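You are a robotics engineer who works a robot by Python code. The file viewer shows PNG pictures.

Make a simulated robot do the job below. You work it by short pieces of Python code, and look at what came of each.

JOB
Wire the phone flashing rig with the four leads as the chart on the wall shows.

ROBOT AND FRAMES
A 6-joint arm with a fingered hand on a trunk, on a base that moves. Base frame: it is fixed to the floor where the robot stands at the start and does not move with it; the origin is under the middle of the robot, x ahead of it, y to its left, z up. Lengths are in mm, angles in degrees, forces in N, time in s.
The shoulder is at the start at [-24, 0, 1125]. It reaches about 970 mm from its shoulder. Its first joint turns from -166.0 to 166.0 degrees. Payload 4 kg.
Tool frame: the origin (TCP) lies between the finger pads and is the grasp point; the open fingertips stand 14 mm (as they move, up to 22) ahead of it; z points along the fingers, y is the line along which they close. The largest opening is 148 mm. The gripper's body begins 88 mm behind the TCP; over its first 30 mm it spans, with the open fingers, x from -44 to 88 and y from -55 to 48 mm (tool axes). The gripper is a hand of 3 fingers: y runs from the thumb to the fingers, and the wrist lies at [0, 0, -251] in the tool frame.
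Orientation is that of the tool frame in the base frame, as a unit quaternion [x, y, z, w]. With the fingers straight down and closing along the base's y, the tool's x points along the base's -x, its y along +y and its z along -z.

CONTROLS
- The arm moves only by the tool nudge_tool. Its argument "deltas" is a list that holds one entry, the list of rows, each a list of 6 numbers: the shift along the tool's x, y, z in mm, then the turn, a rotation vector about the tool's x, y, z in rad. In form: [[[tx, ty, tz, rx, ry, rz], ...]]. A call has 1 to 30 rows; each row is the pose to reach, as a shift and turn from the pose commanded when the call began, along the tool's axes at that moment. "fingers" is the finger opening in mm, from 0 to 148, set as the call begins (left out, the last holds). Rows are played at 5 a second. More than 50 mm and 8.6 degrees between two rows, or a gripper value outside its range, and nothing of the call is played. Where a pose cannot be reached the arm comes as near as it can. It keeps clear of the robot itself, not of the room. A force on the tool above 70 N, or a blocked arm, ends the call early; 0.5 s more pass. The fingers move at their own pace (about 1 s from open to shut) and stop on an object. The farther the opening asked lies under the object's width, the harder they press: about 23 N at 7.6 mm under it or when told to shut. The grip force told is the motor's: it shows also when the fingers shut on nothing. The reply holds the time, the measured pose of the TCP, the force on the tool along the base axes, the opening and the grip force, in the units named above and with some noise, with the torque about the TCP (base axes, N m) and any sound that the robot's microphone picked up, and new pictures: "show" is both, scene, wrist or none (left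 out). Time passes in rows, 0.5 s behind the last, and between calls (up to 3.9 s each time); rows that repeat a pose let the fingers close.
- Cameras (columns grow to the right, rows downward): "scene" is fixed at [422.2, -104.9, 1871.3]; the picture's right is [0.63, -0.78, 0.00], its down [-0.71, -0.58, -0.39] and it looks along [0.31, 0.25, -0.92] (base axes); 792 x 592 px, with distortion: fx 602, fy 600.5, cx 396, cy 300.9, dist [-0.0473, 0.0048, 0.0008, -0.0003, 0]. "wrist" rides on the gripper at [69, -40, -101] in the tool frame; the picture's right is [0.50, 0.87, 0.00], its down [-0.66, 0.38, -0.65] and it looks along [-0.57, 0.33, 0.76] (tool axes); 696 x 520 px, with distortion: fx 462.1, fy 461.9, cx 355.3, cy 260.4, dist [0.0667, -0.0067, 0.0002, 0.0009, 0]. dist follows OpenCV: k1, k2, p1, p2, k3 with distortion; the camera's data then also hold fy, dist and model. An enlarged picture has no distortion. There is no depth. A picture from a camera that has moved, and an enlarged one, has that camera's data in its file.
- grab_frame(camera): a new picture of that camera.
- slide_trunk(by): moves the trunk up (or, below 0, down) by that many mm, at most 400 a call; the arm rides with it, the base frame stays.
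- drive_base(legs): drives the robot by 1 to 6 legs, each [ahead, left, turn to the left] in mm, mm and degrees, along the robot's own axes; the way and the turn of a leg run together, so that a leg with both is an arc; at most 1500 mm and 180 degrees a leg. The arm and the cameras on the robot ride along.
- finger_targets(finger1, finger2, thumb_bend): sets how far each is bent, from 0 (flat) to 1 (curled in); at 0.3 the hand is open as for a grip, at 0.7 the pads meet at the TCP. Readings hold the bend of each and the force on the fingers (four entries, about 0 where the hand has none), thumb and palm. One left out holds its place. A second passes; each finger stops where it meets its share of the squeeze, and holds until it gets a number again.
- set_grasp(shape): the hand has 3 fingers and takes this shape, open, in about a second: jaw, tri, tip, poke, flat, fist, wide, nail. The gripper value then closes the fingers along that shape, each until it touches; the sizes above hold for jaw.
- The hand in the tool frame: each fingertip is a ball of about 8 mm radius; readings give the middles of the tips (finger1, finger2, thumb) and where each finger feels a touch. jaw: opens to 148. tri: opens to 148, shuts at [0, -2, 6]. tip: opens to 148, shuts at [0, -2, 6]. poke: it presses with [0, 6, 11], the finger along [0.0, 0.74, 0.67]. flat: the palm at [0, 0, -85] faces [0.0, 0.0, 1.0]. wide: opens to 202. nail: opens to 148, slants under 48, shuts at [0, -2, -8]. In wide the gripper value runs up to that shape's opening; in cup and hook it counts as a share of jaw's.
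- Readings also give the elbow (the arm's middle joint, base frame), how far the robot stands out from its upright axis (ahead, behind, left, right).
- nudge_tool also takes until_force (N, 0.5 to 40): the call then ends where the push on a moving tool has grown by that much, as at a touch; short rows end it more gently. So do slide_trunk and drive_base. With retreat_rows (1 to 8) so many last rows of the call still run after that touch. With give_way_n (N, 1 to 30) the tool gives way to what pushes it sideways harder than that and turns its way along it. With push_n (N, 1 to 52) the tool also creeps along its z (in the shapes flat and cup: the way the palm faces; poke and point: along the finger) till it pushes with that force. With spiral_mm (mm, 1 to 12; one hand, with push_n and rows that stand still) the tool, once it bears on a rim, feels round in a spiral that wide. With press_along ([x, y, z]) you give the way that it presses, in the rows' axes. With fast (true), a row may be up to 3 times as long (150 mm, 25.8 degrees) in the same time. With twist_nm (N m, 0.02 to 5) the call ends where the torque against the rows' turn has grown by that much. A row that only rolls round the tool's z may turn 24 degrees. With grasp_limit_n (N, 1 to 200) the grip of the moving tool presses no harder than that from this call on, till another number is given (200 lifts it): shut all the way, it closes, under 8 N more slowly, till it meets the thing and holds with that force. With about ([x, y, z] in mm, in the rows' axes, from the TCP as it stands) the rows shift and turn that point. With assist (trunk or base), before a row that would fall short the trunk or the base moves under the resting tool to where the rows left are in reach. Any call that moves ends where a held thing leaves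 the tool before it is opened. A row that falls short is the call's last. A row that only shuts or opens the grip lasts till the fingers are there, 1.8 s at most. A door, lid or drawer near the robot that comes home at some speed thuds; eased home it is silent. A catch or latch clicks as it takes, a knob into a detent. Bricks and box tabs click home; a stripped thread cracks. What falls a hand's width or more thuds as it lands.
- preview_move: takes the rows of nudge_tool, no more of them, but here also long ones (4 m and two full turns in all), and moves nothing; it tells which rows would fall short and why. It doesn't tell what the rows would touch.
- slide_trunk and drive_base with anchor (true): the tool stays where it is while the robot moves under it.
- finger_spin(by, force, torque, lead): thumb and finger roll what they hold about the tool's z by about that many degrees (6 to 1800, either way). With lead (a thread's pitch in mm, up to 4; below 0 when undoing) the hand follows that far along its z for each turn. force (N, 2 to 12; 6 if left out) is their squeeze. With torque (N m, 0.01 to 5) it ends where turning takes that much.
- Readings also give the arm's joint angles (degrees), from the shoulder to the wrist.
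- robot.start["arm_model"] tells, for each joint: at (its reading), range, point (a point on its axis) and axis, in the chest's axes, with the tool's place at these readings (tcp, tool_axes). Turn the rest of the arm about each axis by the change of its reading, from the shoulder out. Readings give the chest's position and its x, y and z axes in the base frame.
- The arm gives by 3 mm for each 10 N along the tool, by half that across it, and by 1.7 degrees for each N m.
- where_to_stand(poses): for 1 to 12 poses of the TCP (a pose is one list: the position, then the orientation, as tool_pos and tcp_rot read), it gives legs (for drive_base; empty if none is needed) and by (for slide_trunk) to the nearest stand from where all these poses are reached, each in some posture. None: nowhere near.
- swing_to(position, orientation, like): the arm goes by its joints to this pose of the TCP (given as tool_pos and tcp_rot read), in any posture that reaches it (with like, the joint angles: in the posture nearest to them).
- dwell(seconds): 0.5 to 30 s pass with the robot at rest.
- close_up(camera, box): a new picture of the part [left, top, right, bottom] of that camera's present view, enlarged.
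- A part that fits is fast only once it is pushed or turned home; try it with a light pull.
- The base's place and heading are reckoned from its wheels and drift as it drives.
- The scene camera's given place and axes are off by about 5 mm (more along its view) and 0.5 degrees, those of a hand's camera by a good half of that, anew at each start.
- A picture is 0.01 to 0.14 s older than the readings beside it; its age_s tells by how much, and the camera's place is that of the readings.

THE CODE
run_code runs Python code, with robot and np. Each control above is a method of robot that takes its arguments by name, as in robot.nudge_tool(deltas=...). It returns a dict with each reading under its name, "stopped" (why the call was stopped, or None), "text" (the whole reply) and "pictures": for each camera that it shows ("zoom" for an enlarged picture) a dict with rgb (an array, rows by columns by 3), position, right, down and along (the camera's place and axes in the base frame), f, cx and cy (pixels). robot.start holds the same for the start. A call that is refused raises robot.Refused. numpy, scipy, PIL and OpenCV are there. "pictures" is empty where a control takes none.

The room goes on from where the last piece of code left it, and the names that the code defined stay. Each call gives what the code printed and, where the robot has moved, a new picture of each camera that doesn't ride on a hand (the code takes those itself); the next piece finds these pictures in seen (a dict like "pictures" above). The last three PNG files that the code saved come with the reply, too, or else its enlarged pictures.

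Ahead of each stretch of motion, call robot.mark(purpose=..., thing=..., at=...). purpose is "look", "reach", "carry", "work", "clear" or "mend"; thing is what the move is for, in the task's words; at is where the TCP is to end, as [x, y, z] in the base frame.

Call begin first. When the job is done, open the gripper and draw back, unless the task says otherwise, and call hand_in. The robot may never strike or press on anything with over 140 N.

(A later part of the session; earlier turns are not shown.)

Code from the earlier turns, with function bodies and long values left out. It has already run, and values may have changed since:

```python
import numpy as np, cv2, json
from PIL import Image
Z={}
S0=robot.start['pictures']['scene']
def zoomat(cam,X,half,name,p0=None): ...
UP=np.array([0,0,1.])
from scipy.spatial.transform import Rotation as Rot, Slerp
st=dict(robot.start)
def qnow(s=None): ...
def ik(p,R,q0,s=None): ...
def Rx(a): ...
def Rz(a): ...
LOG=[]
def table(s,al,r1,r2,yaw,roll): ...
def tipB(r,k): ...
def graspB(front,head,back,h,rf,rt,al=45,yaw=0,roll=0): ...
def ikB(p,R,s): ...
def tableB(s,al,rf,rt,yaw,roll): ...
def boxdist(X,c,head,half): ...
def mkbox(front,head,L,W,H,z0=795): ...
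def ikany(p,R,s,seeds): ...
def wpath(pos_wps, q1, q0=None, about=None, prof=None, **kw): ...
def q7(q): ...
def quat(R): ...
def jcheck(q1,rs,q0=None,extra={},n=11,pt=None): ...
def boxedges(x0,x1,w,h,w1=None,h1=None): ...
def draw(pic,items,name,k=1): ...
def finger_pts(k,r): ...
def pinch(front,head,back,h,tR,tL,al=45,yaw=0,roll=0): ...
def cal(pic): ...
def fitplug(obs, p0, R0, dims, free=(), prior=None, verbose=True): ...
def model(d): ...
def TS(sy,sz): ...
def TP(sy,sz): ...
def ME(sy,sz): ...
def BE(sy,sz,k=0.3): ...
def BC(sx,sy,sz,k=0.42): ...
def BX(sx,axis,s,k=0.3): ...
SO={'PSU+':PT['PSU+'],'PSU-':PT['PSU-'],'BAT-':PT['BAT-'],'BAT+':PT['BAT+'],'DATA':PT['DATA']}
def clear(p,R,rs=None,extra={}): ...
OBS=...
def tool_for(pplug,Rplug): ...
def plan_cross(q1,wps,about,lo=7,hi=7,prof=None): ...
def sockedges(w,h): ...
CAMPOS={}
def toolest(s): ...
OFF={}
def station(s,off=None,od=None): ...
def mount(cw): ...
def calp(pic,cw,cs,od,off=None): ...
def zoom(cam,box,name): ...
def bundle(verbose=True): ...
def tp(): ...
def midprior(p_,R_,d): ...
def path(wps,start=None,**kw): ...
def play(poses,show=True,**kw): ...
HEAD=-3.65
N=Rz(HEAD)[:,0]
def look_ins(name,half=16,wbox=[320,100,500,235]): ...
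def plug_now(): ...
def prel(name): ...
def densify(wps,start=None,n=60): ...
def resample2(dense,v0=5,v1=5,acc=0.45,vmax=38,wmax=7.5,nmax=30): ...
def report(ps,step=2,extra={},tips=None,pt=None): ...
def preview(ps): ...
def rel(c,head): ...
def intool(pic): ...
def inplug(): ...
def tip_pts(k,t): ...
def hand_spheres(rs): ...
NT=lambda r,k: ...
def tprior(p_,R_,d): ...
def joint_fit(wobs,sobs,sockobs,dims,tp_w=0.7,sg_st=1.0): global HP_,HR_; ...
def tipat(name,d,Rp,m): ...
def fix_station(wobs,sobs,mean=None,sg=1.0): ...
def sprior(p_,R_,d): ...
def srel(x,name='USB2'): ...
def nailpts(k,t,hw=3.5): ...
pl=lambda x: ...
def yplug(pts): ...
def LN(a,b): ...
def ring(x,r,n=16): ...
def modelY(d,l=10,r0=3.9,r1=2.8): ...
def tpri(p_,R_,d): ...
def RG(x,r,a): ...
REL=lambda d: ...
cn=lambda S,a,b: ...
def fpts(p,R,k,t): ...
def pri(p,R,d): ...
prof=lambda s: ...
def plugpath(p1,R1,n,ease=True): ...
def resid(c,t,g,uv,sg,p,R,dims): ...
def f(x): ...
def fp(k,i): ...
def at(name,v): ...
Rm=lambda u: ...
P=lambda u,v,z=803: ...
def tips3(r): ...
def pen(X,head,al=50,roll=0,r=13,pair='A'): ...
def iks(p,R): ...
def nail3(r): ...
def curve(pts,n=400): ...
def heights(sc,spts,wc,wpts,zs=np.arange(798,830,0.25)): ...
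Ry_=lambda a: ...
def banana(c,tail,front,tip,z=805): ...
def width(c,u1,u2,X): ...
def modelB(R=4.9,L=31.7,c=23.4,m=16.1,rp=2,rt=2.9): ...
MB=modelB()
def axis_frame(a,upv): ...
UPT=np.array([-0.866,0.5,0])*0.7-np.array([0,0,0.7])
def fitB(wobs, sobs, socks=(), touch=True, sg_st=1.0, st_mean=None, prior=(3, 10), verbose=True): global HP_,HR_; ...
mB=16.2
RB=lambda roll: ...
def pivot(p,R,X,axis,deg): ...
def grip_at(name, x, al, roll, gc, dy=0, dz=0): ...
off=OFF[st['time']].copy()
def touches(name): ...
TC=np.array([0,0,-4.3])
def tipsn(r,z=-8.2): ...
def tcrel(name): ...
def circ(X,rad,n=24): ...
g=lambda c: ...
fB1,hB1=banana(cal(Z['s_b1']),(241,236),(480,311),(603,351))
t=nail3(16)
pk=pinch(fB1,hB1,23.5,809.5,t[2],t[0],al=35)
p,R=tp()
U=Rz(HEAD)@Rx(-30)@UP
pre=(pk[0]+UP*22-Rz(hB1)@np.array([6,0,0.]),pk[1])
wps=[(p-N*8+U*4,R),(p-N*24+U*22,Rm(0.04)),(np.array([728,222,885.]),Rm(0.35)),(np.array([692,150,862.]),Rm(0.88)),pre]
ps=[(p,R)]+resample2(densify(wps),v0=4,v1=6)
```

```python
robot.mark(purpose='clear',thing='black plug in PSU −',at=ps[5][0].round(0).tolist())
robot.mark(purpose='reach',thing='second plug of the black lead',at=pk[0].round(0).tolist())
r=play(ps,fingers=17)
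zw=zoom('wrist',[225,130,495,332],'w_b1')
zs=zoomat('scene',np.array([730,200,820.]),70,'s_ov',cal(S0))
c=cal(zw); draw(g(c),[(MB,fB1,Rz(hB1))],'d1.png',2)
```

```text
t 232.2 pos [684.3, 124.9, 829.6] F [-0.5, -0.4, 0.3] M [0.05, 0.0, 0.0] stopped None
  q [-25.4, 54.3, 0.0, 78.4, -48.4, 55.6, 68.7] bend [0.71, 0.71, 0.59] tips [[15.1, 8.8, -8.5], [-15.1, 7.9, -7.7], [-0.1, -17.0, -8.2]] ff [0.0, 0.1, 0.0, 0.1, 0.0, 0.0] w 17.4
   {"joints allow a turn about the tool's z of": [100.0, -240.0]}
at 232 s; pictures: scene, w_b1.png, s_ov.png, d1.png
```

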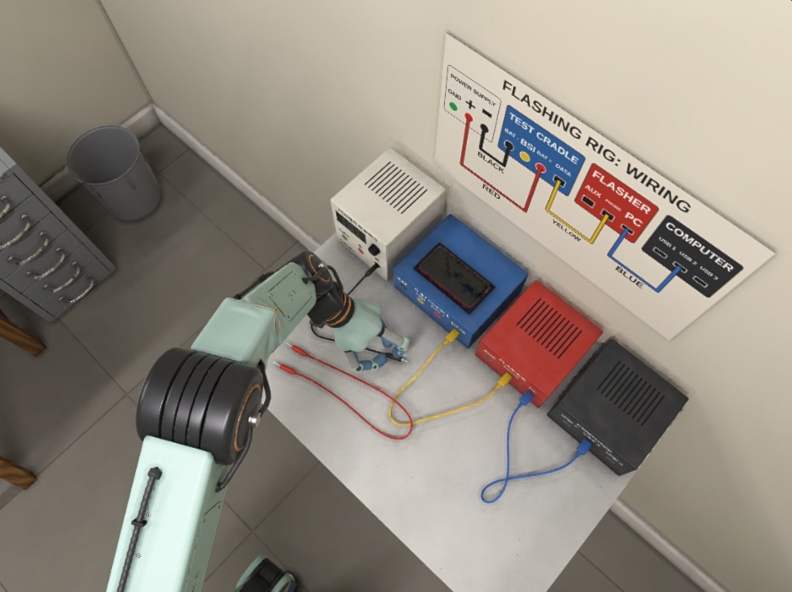

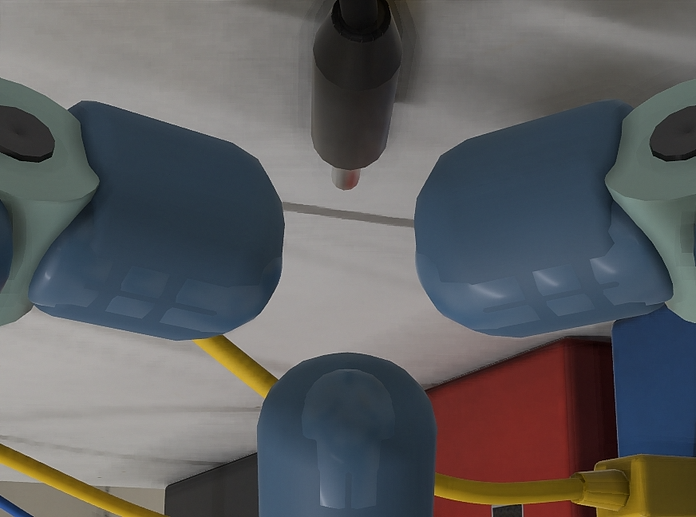

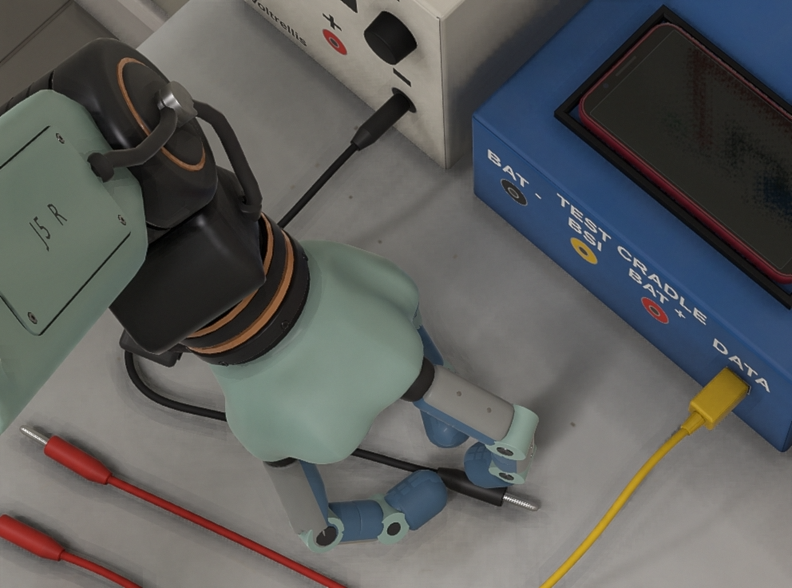

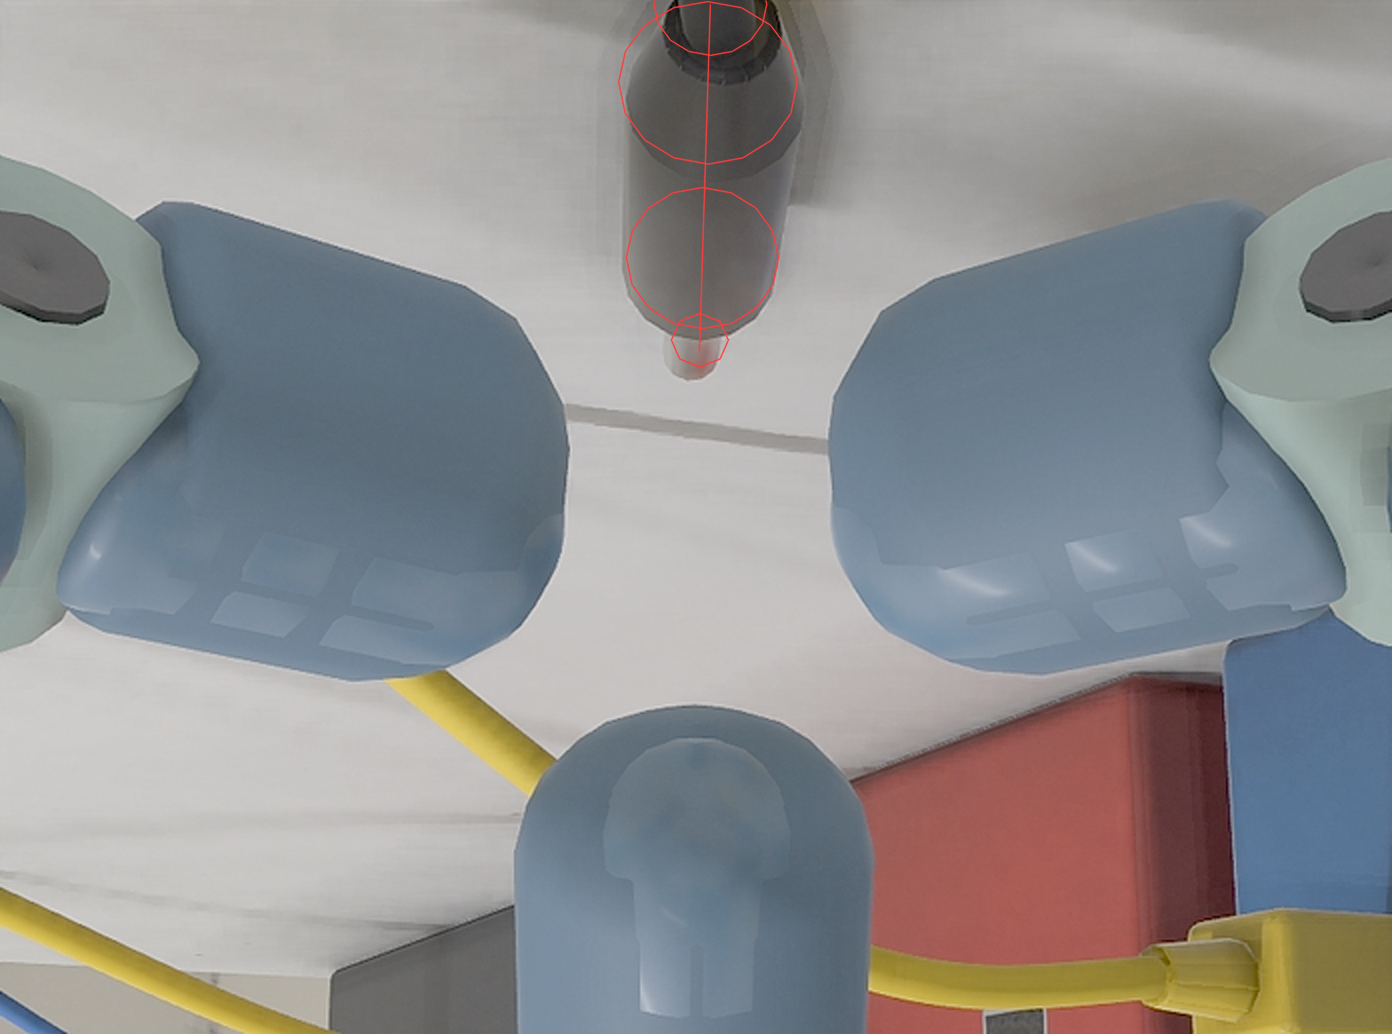

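```python
zb=zoomat('scene',np.array([687,115,805.]),20,'s_b1',cal(S0))
p,R=tp()
pk=pinch(fB1+Rz(hB1)@np.array([0,0.3,0]),hB1-0.8,23.5,809.5,t[2],t[0],al=35)
ps=[(p+(pk[0]+UP*11-p)*0.6,pk[1]),(pk[0]+UP*8,pk[1])]+[(pk[0]+UP*d,pk[1]) for d in (4,1.5,-0.5,-2,-3.5,-5)]
r=play(ps,until_force=3.2)
print(rel(fB1,hB1), tp()[0]-pk[0])
zw=zoom('wrist',[265,160,455,302],'w_b1')
```

```text
t 234.2 pos [688.3, 121.4, 808.0] F [-0.2, -0.3, 0.2] M [0.03, 0.02, 0.0] stopped stopped in row 7: the force on the tool changed by as much as was asked; the commanded pose now lies on the row's line, as far along as the tool got
  q [-24.7, 57.0, 0.0, 76.6, -48.9, 54.7, 69.3] bend [0.71, 0.71, 0.59] tips [[14.5, 7.9, -7.9], [-15.1, 7.9, -7.7], [-0.1, -17.0, -8.2]] ff [0.5, 0.0, 0.0, 0.1, 0.3, 0.1] w 17.4
   {'touch': [[36.9, 16.1, -7.1], None, [3.5, -39.7, -6.2]], "joints allow a turn about the tool's z of": [100.0, -240.0], 'stopped in row 7': "the force on the tool changed by as much as was asked; the commanded pose now lies on the row's line, as far along as the tool got"}
[[-25.7, 15.9, 4.6], [-4.8, 0.9, 19.2], [-26.0, -12.9, 5.0]] [0.5 2.2 0.6]
at 234 s; pictures: scene, s_b1.png, w_b1.png
```

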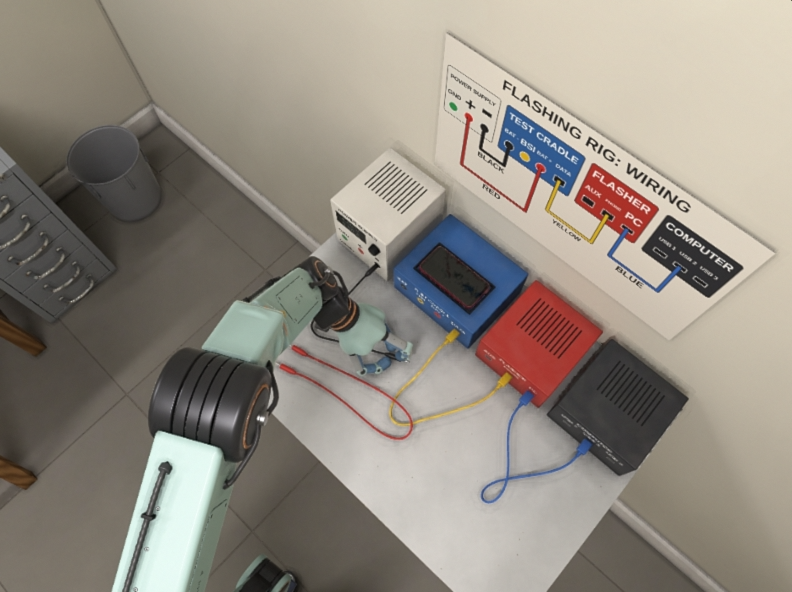

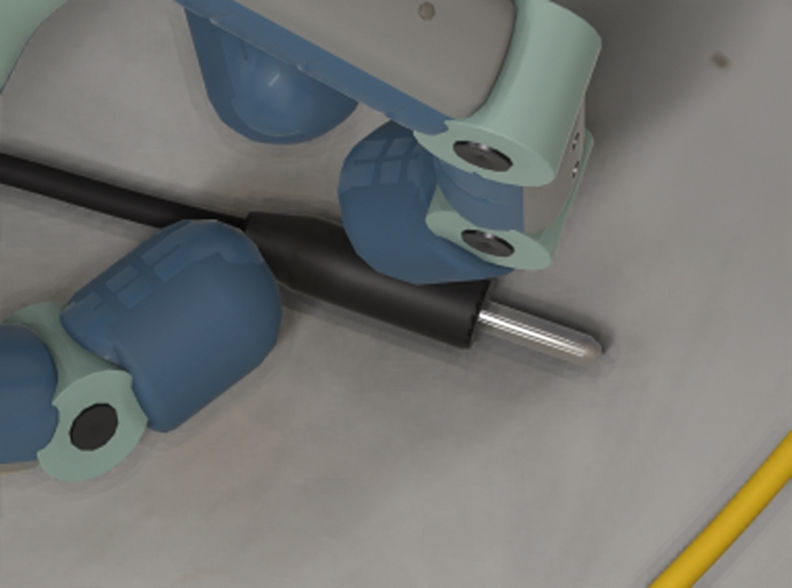

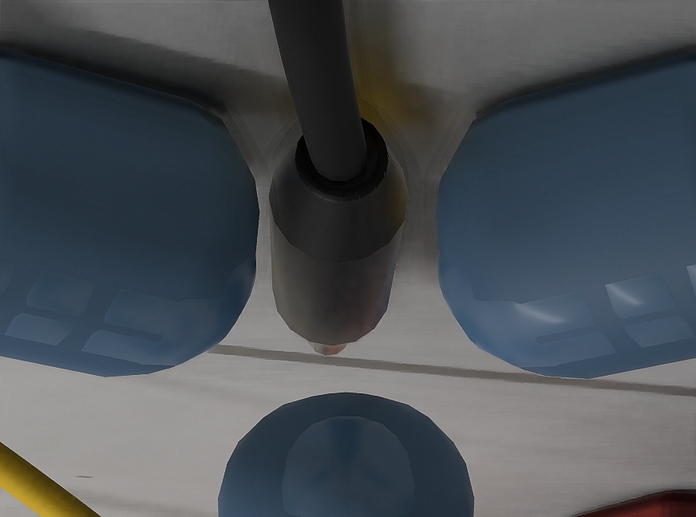

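```python
p,R=tp()
p1=p+Rz(hB1)@np.array([0.3,-0.7,0])
r=play([(p1,R)]*4,fingers=2,grasp_limit_n=16,push_n=3,press_along=(R.T@np.array([0,0,-1.])).tolist())
print(rel(fB1,hB1))
p,R=tp(); print([(Rz(-hB1)@(p+R@np.array(x)-fB1)).round(1).tolist() for x in st.get('touch',[]) if x])
zw=zoom('wrist',[265,160,455,302],'w_b1')
zb=zoomat('scene',np.array([687,115,805.]),20,'s_b1',cal(S0))
```

```text
t 236.1 pos [688.1, 120.7, 809.1] F [0.7, 0.3, 3.6] M [-0.03, -0.04, 0.02] stopped None
  q [-24.7, 57.1, 0.0, 76.6, -48.9, 54.7, 69.4] bend [0.73, 0.76, 0.61] tips [[10.5, 8.5, -8.3], [-3.9, 2.4, -11.6], [-0.1, -12.6, -7.7]] ff [9.1, 7.1, 0.0, 0.0, 9.1, 0.0] w 5.2
   {'mean force': [0.07, -0.21, 2.63], 'touch': [[7.5, 2.4, -1.2], [0.6, 0.3, -3.9], [5.0, -8.0, -1.3]], "joints allow a turn about the tool's z of": [100.0, -240.0]}
[[-22.5, 14.0, 7.5], [-16.8, 1.4, 15.7], [-23.5, -9.6, 6.3]]
[[-18.9, 7.1, 1.5], [-16.4, 1.8, 6.5], [-21.5, -3.1, -0.2]]
at 236 s; pictures: scene, w_b1.png, s_b1.png
```

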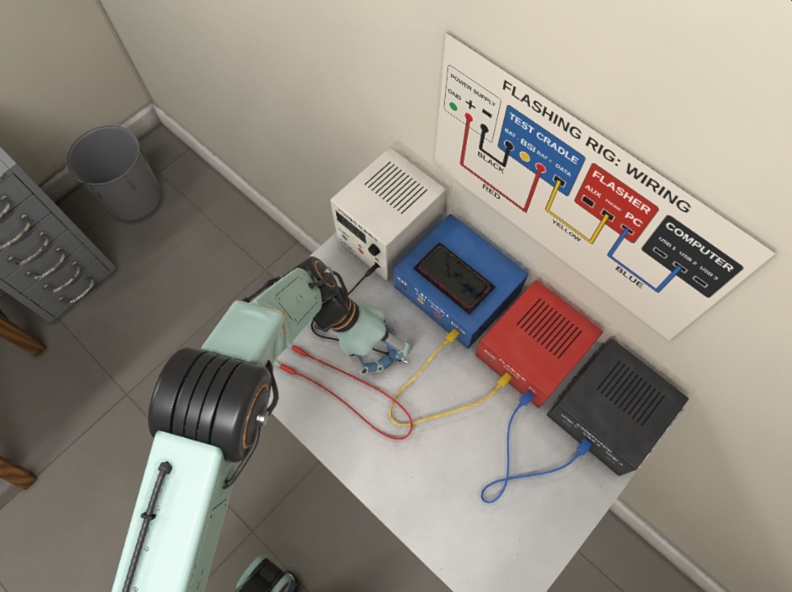

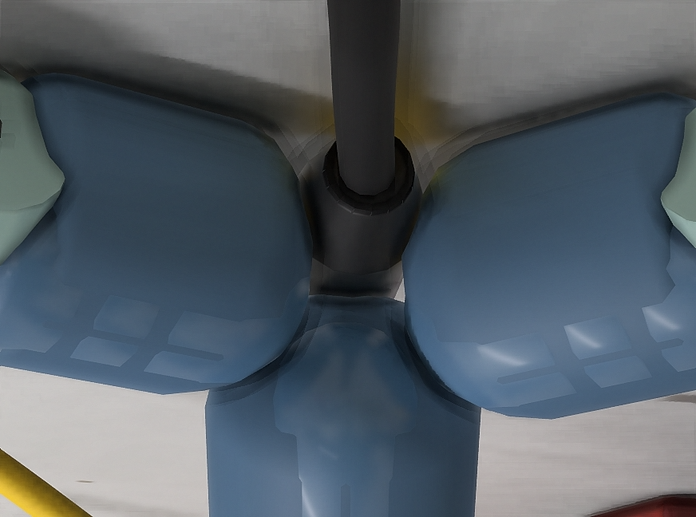

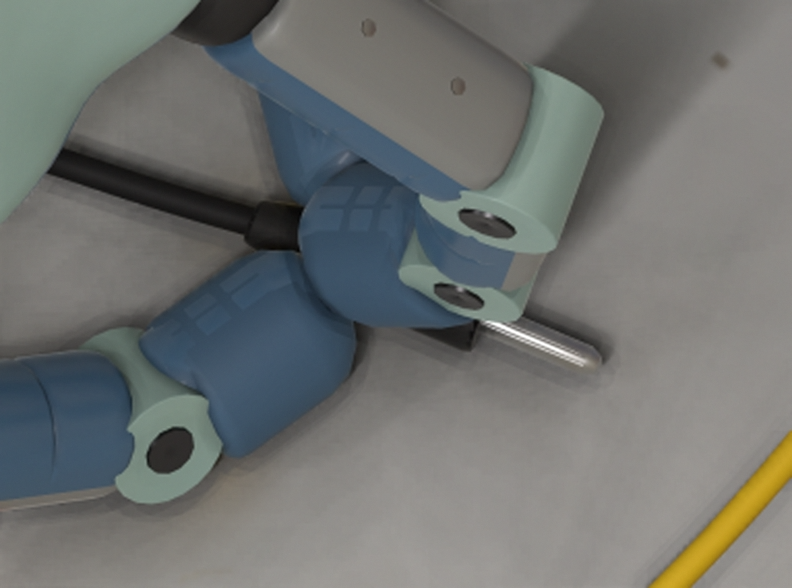

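```python
p,R=tp()
robot.mark(purpose='carry',thing='second black plug to BAT −',at=(SO['BAT-']-N*25).round(0).tolist())
r=play([(p+UP*d,R) for d in (3,9,17,25,32)])
p,R=tp(); print([(Rz(-hB1)@(p+R@np.array(x)-fB1)).round(1).tolist() for x in st.get('touch',[]) if x])
zw=zoom('wrist',[265,160,455,302],'w_b1')
zb=zoomat('scene',np.array([687,115,835.]),20,'s_b1',cal(S0))
```

```text
t 237.6 pos [688.0, 119.7, 838.9] F [0.1, 1.0, -0.1] M [0.03, 0.03, 0.02] stopped None
  q [-24.8, 53.4, 0.0, 78.2, -47.8, 56.2, 67.6] bend [0.73, 0.76, 0.61] tips [[8.6, 7.8, -9.5], [-4.7, 1.4, -8.8], [-0.1, -12.6, -7.7]] ff [11.4, 3.7, 0.1, 0.0, 11.8, 0.0] w 5.3
   {'touch': [[5.7, 1.8, -2.4], [-0.1, -0.6, -3.5], [5.0, -8.4, -0.9]], "joints allow a turn about the tool's z of": [100.0, -240.0]}
[[-17.6, 5.3, 33.6], [-15.2, 0.3, 36.7], [-20.6, -3.9, 29.8]]
at 238 s; pictures: scene, w_b1.png, s_b1.png
```

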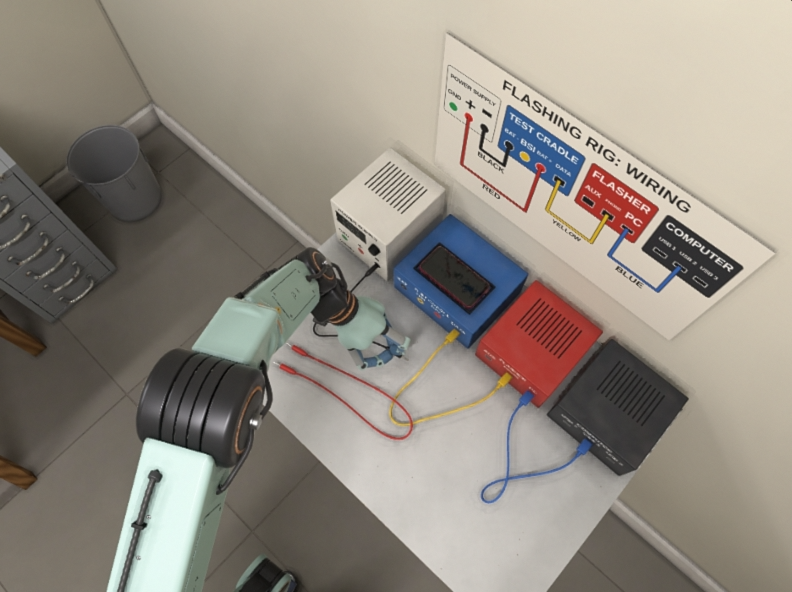

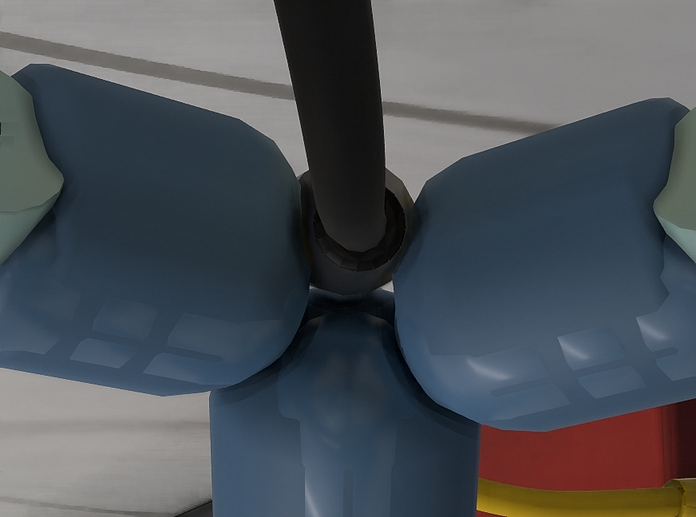

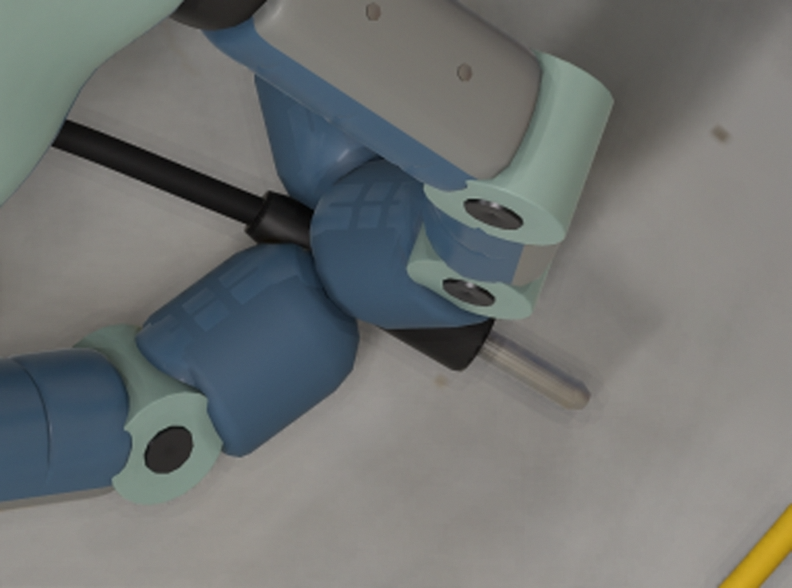

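```python
p,R=tp()
a=Rz(hB1)@np.array([np.cos(np.radians(18)),0,-np.sin(np.radians(18))])
HP_=R.T@(fB1+UP*26-p); HR_=axis_frame(R.T@a,UPT)
fitB([(Z['w_b1'],-31.6,(359,224),0.2),(Z['w_b1'],-23.4,(356,232),0.3)],[(Z['s_b1'],-31.6,(260,214),0.25),(Z['s_b1'],0,(480,345),0.25),(Z['s_b1'],16.2,(590,402),0.25)],st_mean=(-0.5,-1,-1.3),prior=(5,20))
inplug()
draw(g(intool(Z['w_b1'])),[(MB,HP_,HR_)],'d1.png',2)
pp,Rp=plug_now(); draw(g(cal(Z['s_b1'])),[(MB,pp,Rp)],'d2.png',2); print(pp,Rot.from_matrix(Rp).as_euler('ZYX',degrees=True))
```

```text
x [-0.6 -1.7 -0.3  0.9 -6.6 -0.2 -1.  -1.3] sd [0.8 0.4 1.  1.4 0.6 0.4 0.9 1. ] 
res [ 1.1  0.9 -1.9 -1.3 -0.5  0.7 -0.3 -2.   0.8  1.4  0.4  0.7  1.7] 
alpha_rel 53.5
tips [[-26.0, 10.7, 5.6], [-19.3, -0.8, 12.1], [-23.9, -11.2, 2.8]] touch [[-19.9, 4.6, 1.2], [-18.0, -0.2, 5.0], [-20.4, -4.8, -3.2]] tool z [0.8, 0.07, -0.59]
[689.4 106.1 829.8] [-76.3  18.8  -1.3]
at 238 s; pictures: d1.png, d2.png
```

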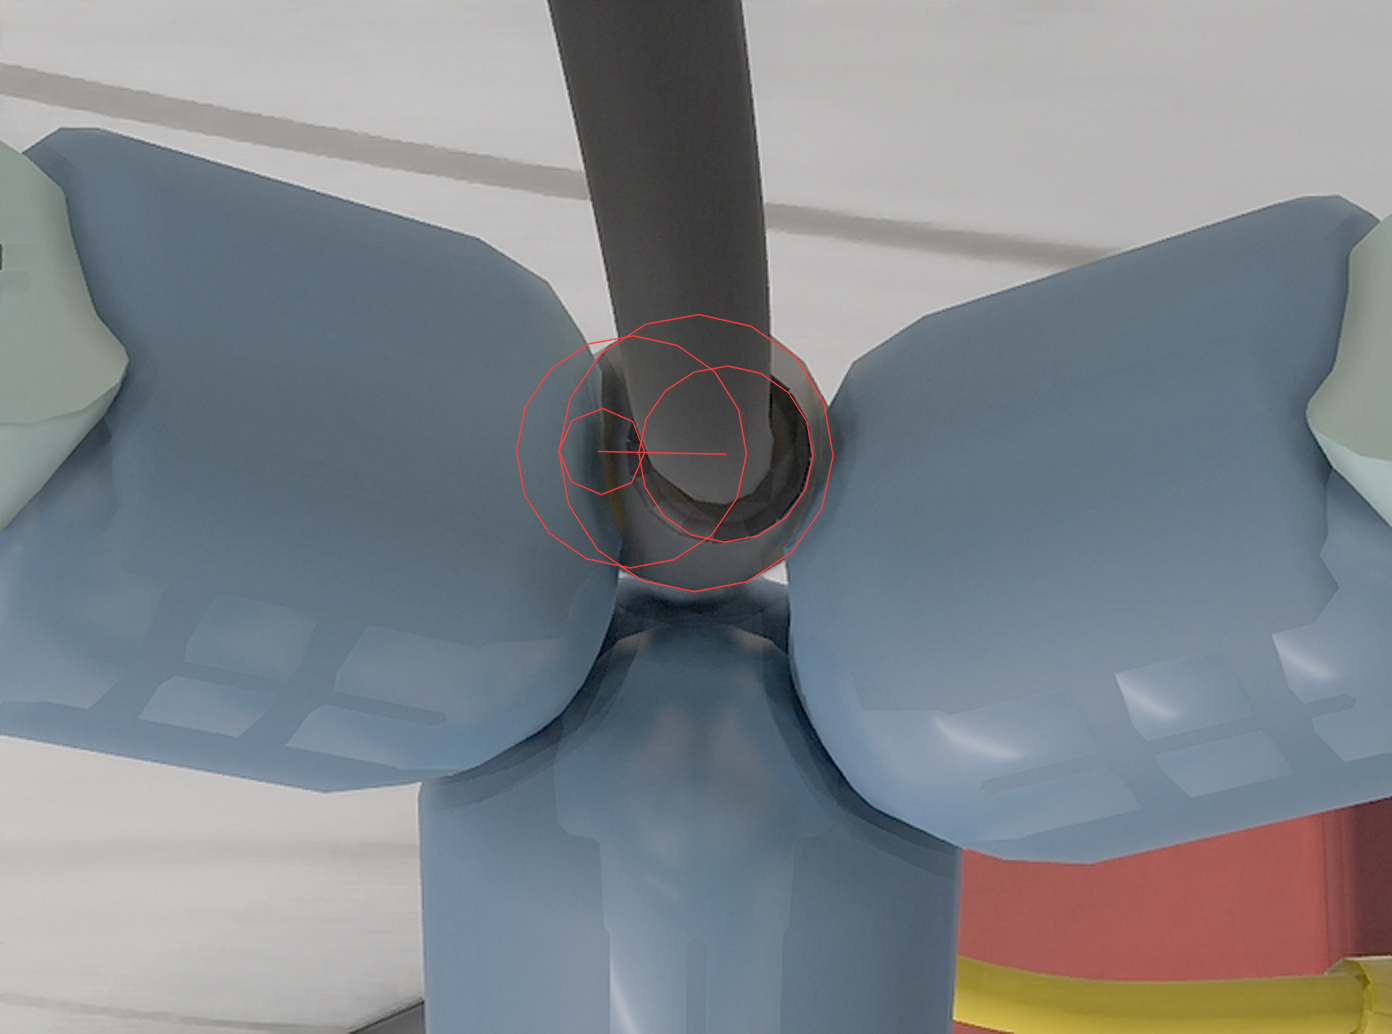

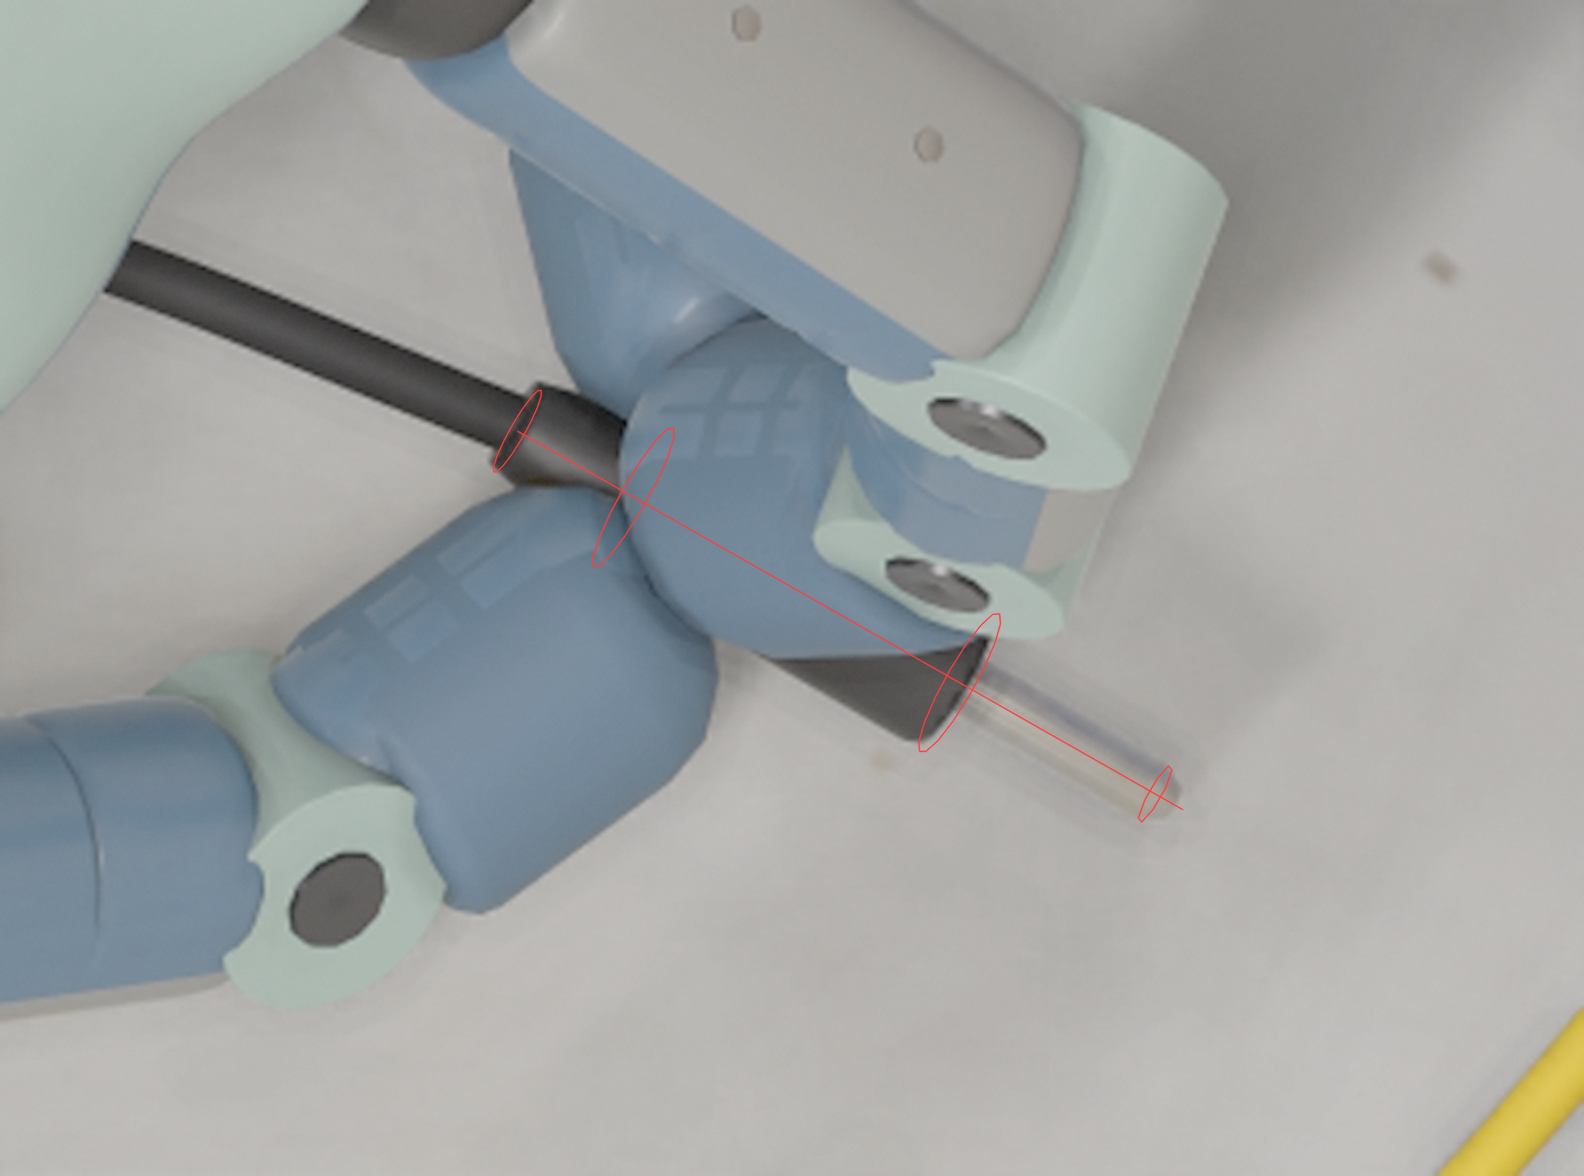

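```python
pp,Rp=plug_now()
Rg=RB(8)
sl=Slerp([0,1],Rot.from_matrix([Rp,Rg]))
goal=tipat('BAT-',-7,Rg,mB)
wps=[tool_for(np.array([722,116,846.]),Rm(0.35)),tool_for(np.array([752,160,848.]),Rm(0.8)),goal]
ps=resample2(densify(wps),v0=5,v1=4)
EX={'Bplug':(SO['PSU-']-N*16,HEAD,np.array([16,5,5.])),'Dplug':(SO['DATA']-N*18,HEAD,np.array([18,8,5.]))}
report(ps,2,extra=EX); preview(ps)
for d in (9,16.2): print(d,clear(*tipat('BAT-',d,Rg,mB),None,EX))
```

```text
0 [688. 119. 839.] [-25.  53.  79. -49.  55.  68.] 0 (31.2, 'thmid1.0') {}
2 [694. 120. 843.] [-25.  52.  82. -53.  52.  68.] 0 (34.4, 'thmid1.0') {}
4 [705. 123. 850.] [-25.  49.  88. -65.  45.  72.] 0 (39.8, 'thmid1.0') {}
6 [718. 131. 853.] [-24.  47.  96. -86.  38.  81.] 0 (39.5, 'thmid1.0') {}
8 [727. 146. 853.] [ -23.   46.  102. -112.   34.   95.] 0 (37.1, 'thmid1.0') {}
10 [739. 166. 852.] [ -22.   47.  105. -138.   34.  109.] 0 (30.3, 'cam') {}
12 [750. 180. 848.] [ -20.   48.  104. -154.   35.  115.] 0 (19.8, 'cam') {}
14 [755. 187. 845.] [ -19.   49.  104. -160.   36.  118.] 0 (14.3, 'cam') {'cradle': (24.3, 'f2mid1.0')}
15 [757. 188. 845.] [ -19.   49.  103. -161.   36.  118.] 0 (12.9, 'cam') {'cradle': (23.0, 'f2mid1.0')}
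16 every row is in reach
9 {'table': [(12.9, 'cam'), (26.1, 'thmid1.0'), (27.2, 'thdist0.0'), (30.1, 'thprox1.0')], 'cradle': (7.0, 'f2mid1.0')}
16.2 {'table': [(12.9, 'cam'), (26.1, 'thmid1.0'), (27.2, 'thdist0.0'), (30.1, 'thprox1.0')], 'cradle': (-0.2, 'f2mid1.0')}
at 239 s; pictures: scene
```

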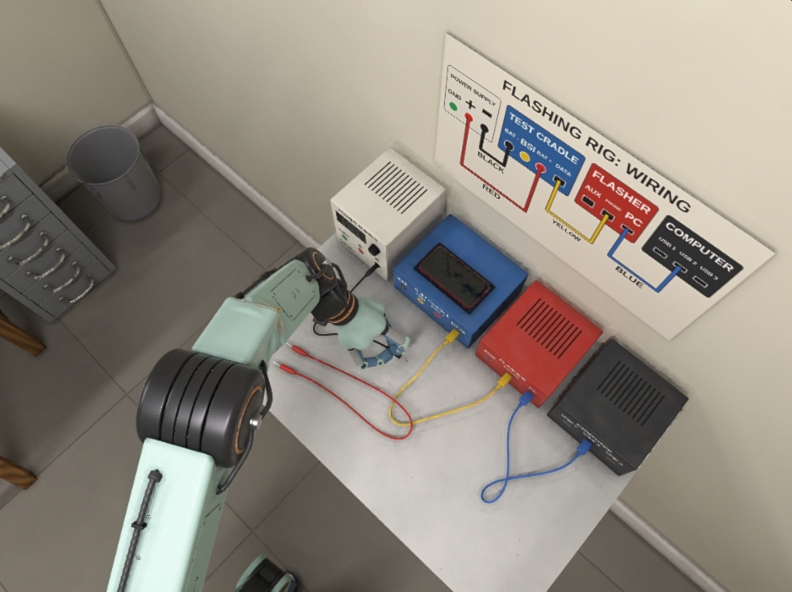

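```python
Rg=RB(-6)
sl=Slerp([0,1],Rot.from_matrix([Rp,Rg]))
goal=tipat('BAT-',-7,Rg,mB)
wps=[tool_for(np.array([722,116,846.]),Rm(0.35)),tool_for(np.array([752,160,848.]),Rm(0.8)),goal]
ps=resample2(densify(wps),v0=5,v1=4)
report(ps[-5:],2,extra=EX); preview(ps)
r=play(ps)
zw=zoom('wrist',[265,160,455,302],'w_c')
zw2=zoom('wrist',[120,90,600,449],'w_c2')
zb=zoomat('scene',SO['BAT-']-N*22,22,'s_c',cal(S0))
```

```text
0 [745. 175. 850.] [ -24.   49.  101. -128.   36.   88.] 0 (25.2, 'cam') {}
2 [753. 185. 846.] [ -23.   49.  101. -136.   36.   90.] 0 (19.0, 'cam') {}
4 [757. 189. 845.] [ -23.   50.  100. -140.   36.   91.] 0 (16.3, 'cam') {'cradle': (23.0, 'f2mid1.0')}
16 every row is in reach
t 241.6 pos [725.9, 145.7, 851.7] F [-0.1, 0.5, 0.0] M [0.02, 0.01, 0.02] stopped stopped in row 10: the held thing left the tool; the commanded pose is now the measured one
  q [-25.8, 48.1, 0.0, 96.4, -95.0, 39.7, 77.2] bend [0.74, 0.75, 0.64] tips [[7.5, 3.0, -7.2], [-4.8, 3.4, -7.1], [0.2, -7.6, -6.8]] ff [0.0, 0.1, 0.1, 0.0, 0.0, 0.0] w 0.0
   {"joints allow a turn about the tool's z of": [90.0, -250.0], 'stopped in row 10': 'the held thing left the tool; the commanded pose is now the measured one'}
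at 242 s; pictures: scene, w_c.png, w_c2.png, s_c.png
```

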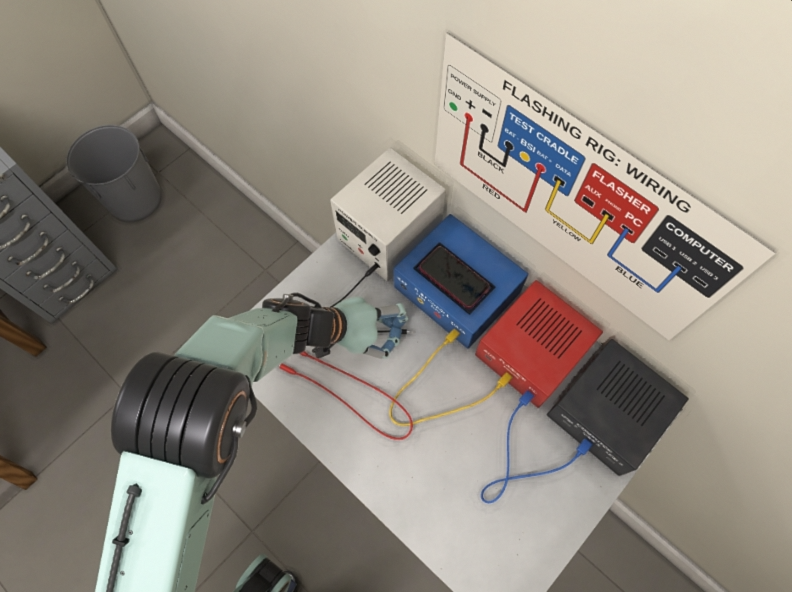

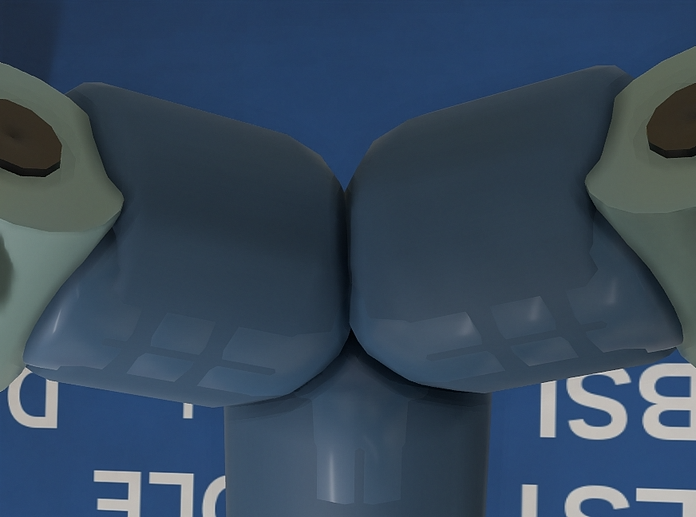

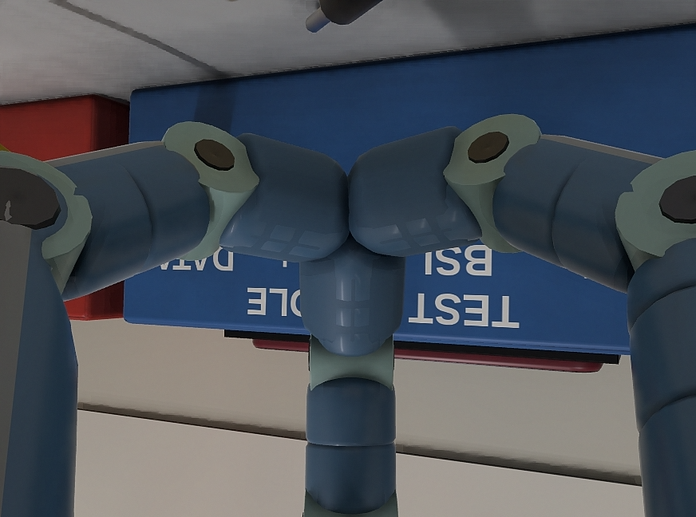

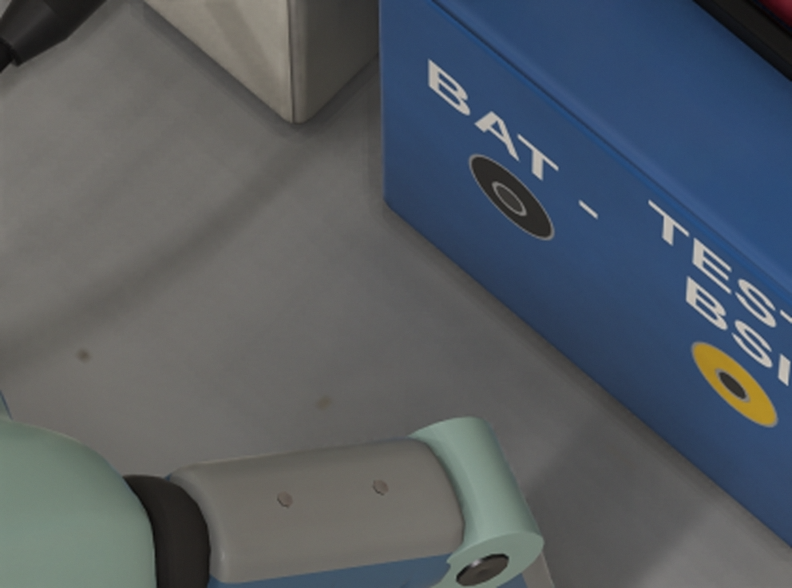

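```python
zw=zoom('wrist',[200,0,560,269],'w_c')
zb=zoomat('scene',np.array([725,140,805.]),26,'s_c',cal(S0))
zc=zoomat('scene',np.array([680,200,805.]),85,'s_ov',cal(S0))
for s in LOG:
    if 196<s['time']<202 or s['time']>233: print(s['time'],s['tool_pos'],s['ft_force'],s['bend'],s['fingertips'])
```

```text
197.4 [734.2, 137.3, 807.5] [-0.5, 0.2, 0.9] [0.71, 0.71, 0.59] [[13.5, 9.0, -8.6], [-14.3, 9.5, -7.6], [0.0, -16.1, -7.4]]
199.3 [733.7, 137.5, 805.8] [0.4, -0.3, 3.6] [0.72, 0.76, 0.62] [[8.9, 7.9, -7.3], [-4.1, 2.3, -11.1], [0.3, -11.4, -6.9]]
200.7 [735.2, 139.0, 841.6] [-0.2, 0.0, 0.4] [0.72, 0.76, 0.62] [[9.7, 6.6, -7.5], [-5.4, 1.4, -10.1], [0.3, -11.4, -6.9]]
201.5 [735.2, 139.0, 841.1] [-0.4, 0.1, -0.1] [0.72, 0.76, 0.62] [[10.6, 6.9, -6.1], [-3.6, 3.3, -8.5], [0.3, -11.4, -6.9]]
234.2 [688.3, 121.4, 808.0] [-0.2, -0.3, 0.2] [0.71, 0.71, 0.59] [[14.5, 7.9, -7.9], [-15.1, 7.9, -7.7], [-0.1, -17.0, -8.2]]
236.1 [688.1, 120.7, 809.1] [0.7, 0.3, 3.6] [0.73, 0.76, 0.61] [[10.5, 8.5, -8.3], [-3.9, 2.4, -11.6], [-0.1, -12.6, -7.7]]
237.6 [688.0, 119.7, 838.9] [0.1, 1.0, -0.1] [0.73, 0.76, 0.61] [[8.6, 7.8, -9.5], [-4.7, 1.4, -8.8], [-0.1, -12.6, -7.7]]
241.6 [725.9, 145.7, 851.7] [-0.1, 0.5, 0.0] [0.74, 0.75, 0.64] [[7.5, 3.0, -7.2], [-4.8, 3.4, -7.1], [0.2, -7.6, -6.8]]
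at 242 s; pictures: w_c.png, s_c.png, s_ov.png
```

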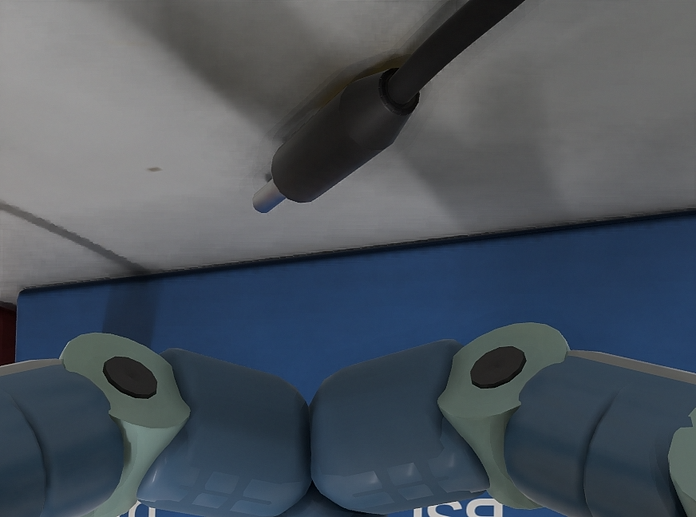

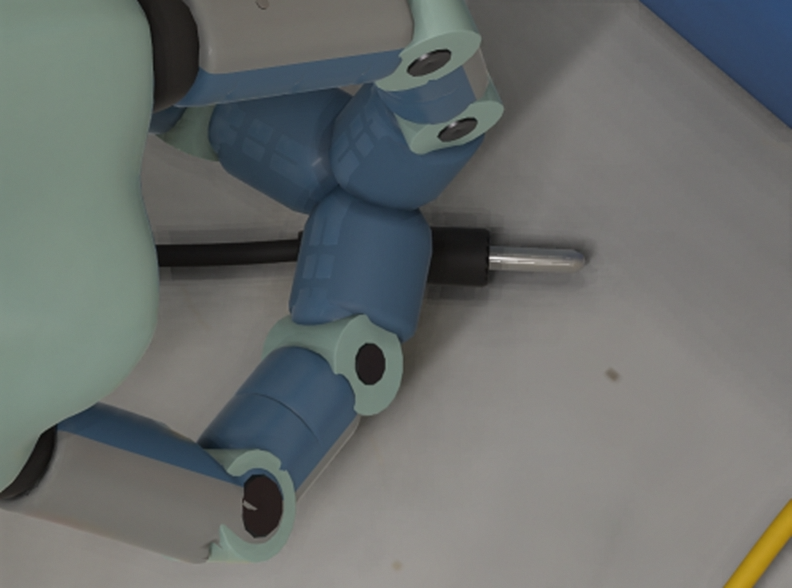

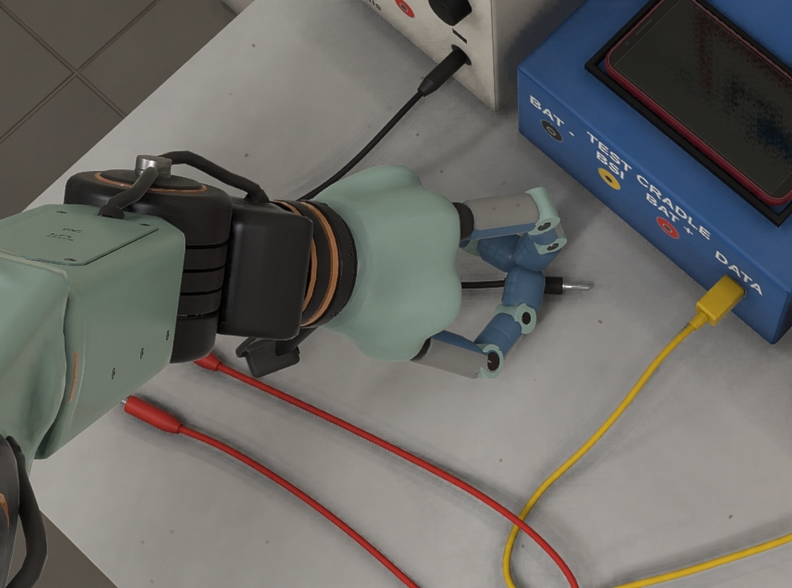

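```python
print([k for k in CAMPOS if k>190])
ims=[]
for k in (197.4,199.3,200.7,205.3):
    if k in CAMPOS: ims.append(g(CAMPOS[k])['rgb']); print(k,CAMPOS[k]['f'],CAMPOS[k]['cx'],CAMPOS[k]['cy'])
print(CAMPOS[237.6]['f'],CAMPOS[237.6]['cx'],CAMPOS[237.6]['cy'])
while len(ims)<4: ims.append(np.zeros_like(ims[0]))
h=min(i.shape[0] for i in ims); w=min(i.shape[1] for i in ims); ims=[i[:h,:w] for i in ims]
Image.fromarray(np.vstack([np.hstack(ims[:2]),np.hstack(ims[2:4])])).save('d1.png')
for s in LOG:
    if 205<s['time']<210:
        p,R=station(s); print(s['time'],[(Rz(-HEAD)@(p+R@np.array(x)-SO['PSU-'])).round(1).tolist() for x in s.get('touch',[]) if x])
fB1,hB1=banana(cal(Z['s_c']),(299,250),(488,257),(588,260))
c=cal(Z['w_c']); draw(g(c),[(MB,fB1,Rz(hB1))],'d2.png',1)
```

```text
[192.3, 194.4, 197.4, 199.3, 200.7, 201.5, 205.3, 207.5, 209.4, 211.3, 214.3, 215.1, 216.7, 218.0, 219.7, 220.8, 221.9, 223.9, 225.2, 232.2, 234.2, 236.1, 237.6, 241.6]
197.4 1686.3 331.0 365.2
199.3 1686.3 331.0 365.2
200.7 1689.2 331.1 438.2
205.3 1689.2 331.1 438.2
1686.3 331.0 365.2
205.3 [[-43.4, 1.2, -3.0], [-39.4, 0.6, 3.3], [-42.2, -6.1, 0.9]]
207.5 [[-27.3, 0.8, -3.5], [-24.8, 0.7, 4.4], [-26.0, -6.2, 1.3]]
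209.4 [[-36.2, 2.9, -4.0], [-32.3, 0.8, 3.6], [-35.5, -5.2, 1.4]]
tail [720.9 158.5 805. ] front [739.7 133.2 805. ] tip [749.7 120.  805. ] L 31.5 pin 16.6 head -53.2
at 242 s; pictures: d1.png, d2.png
```

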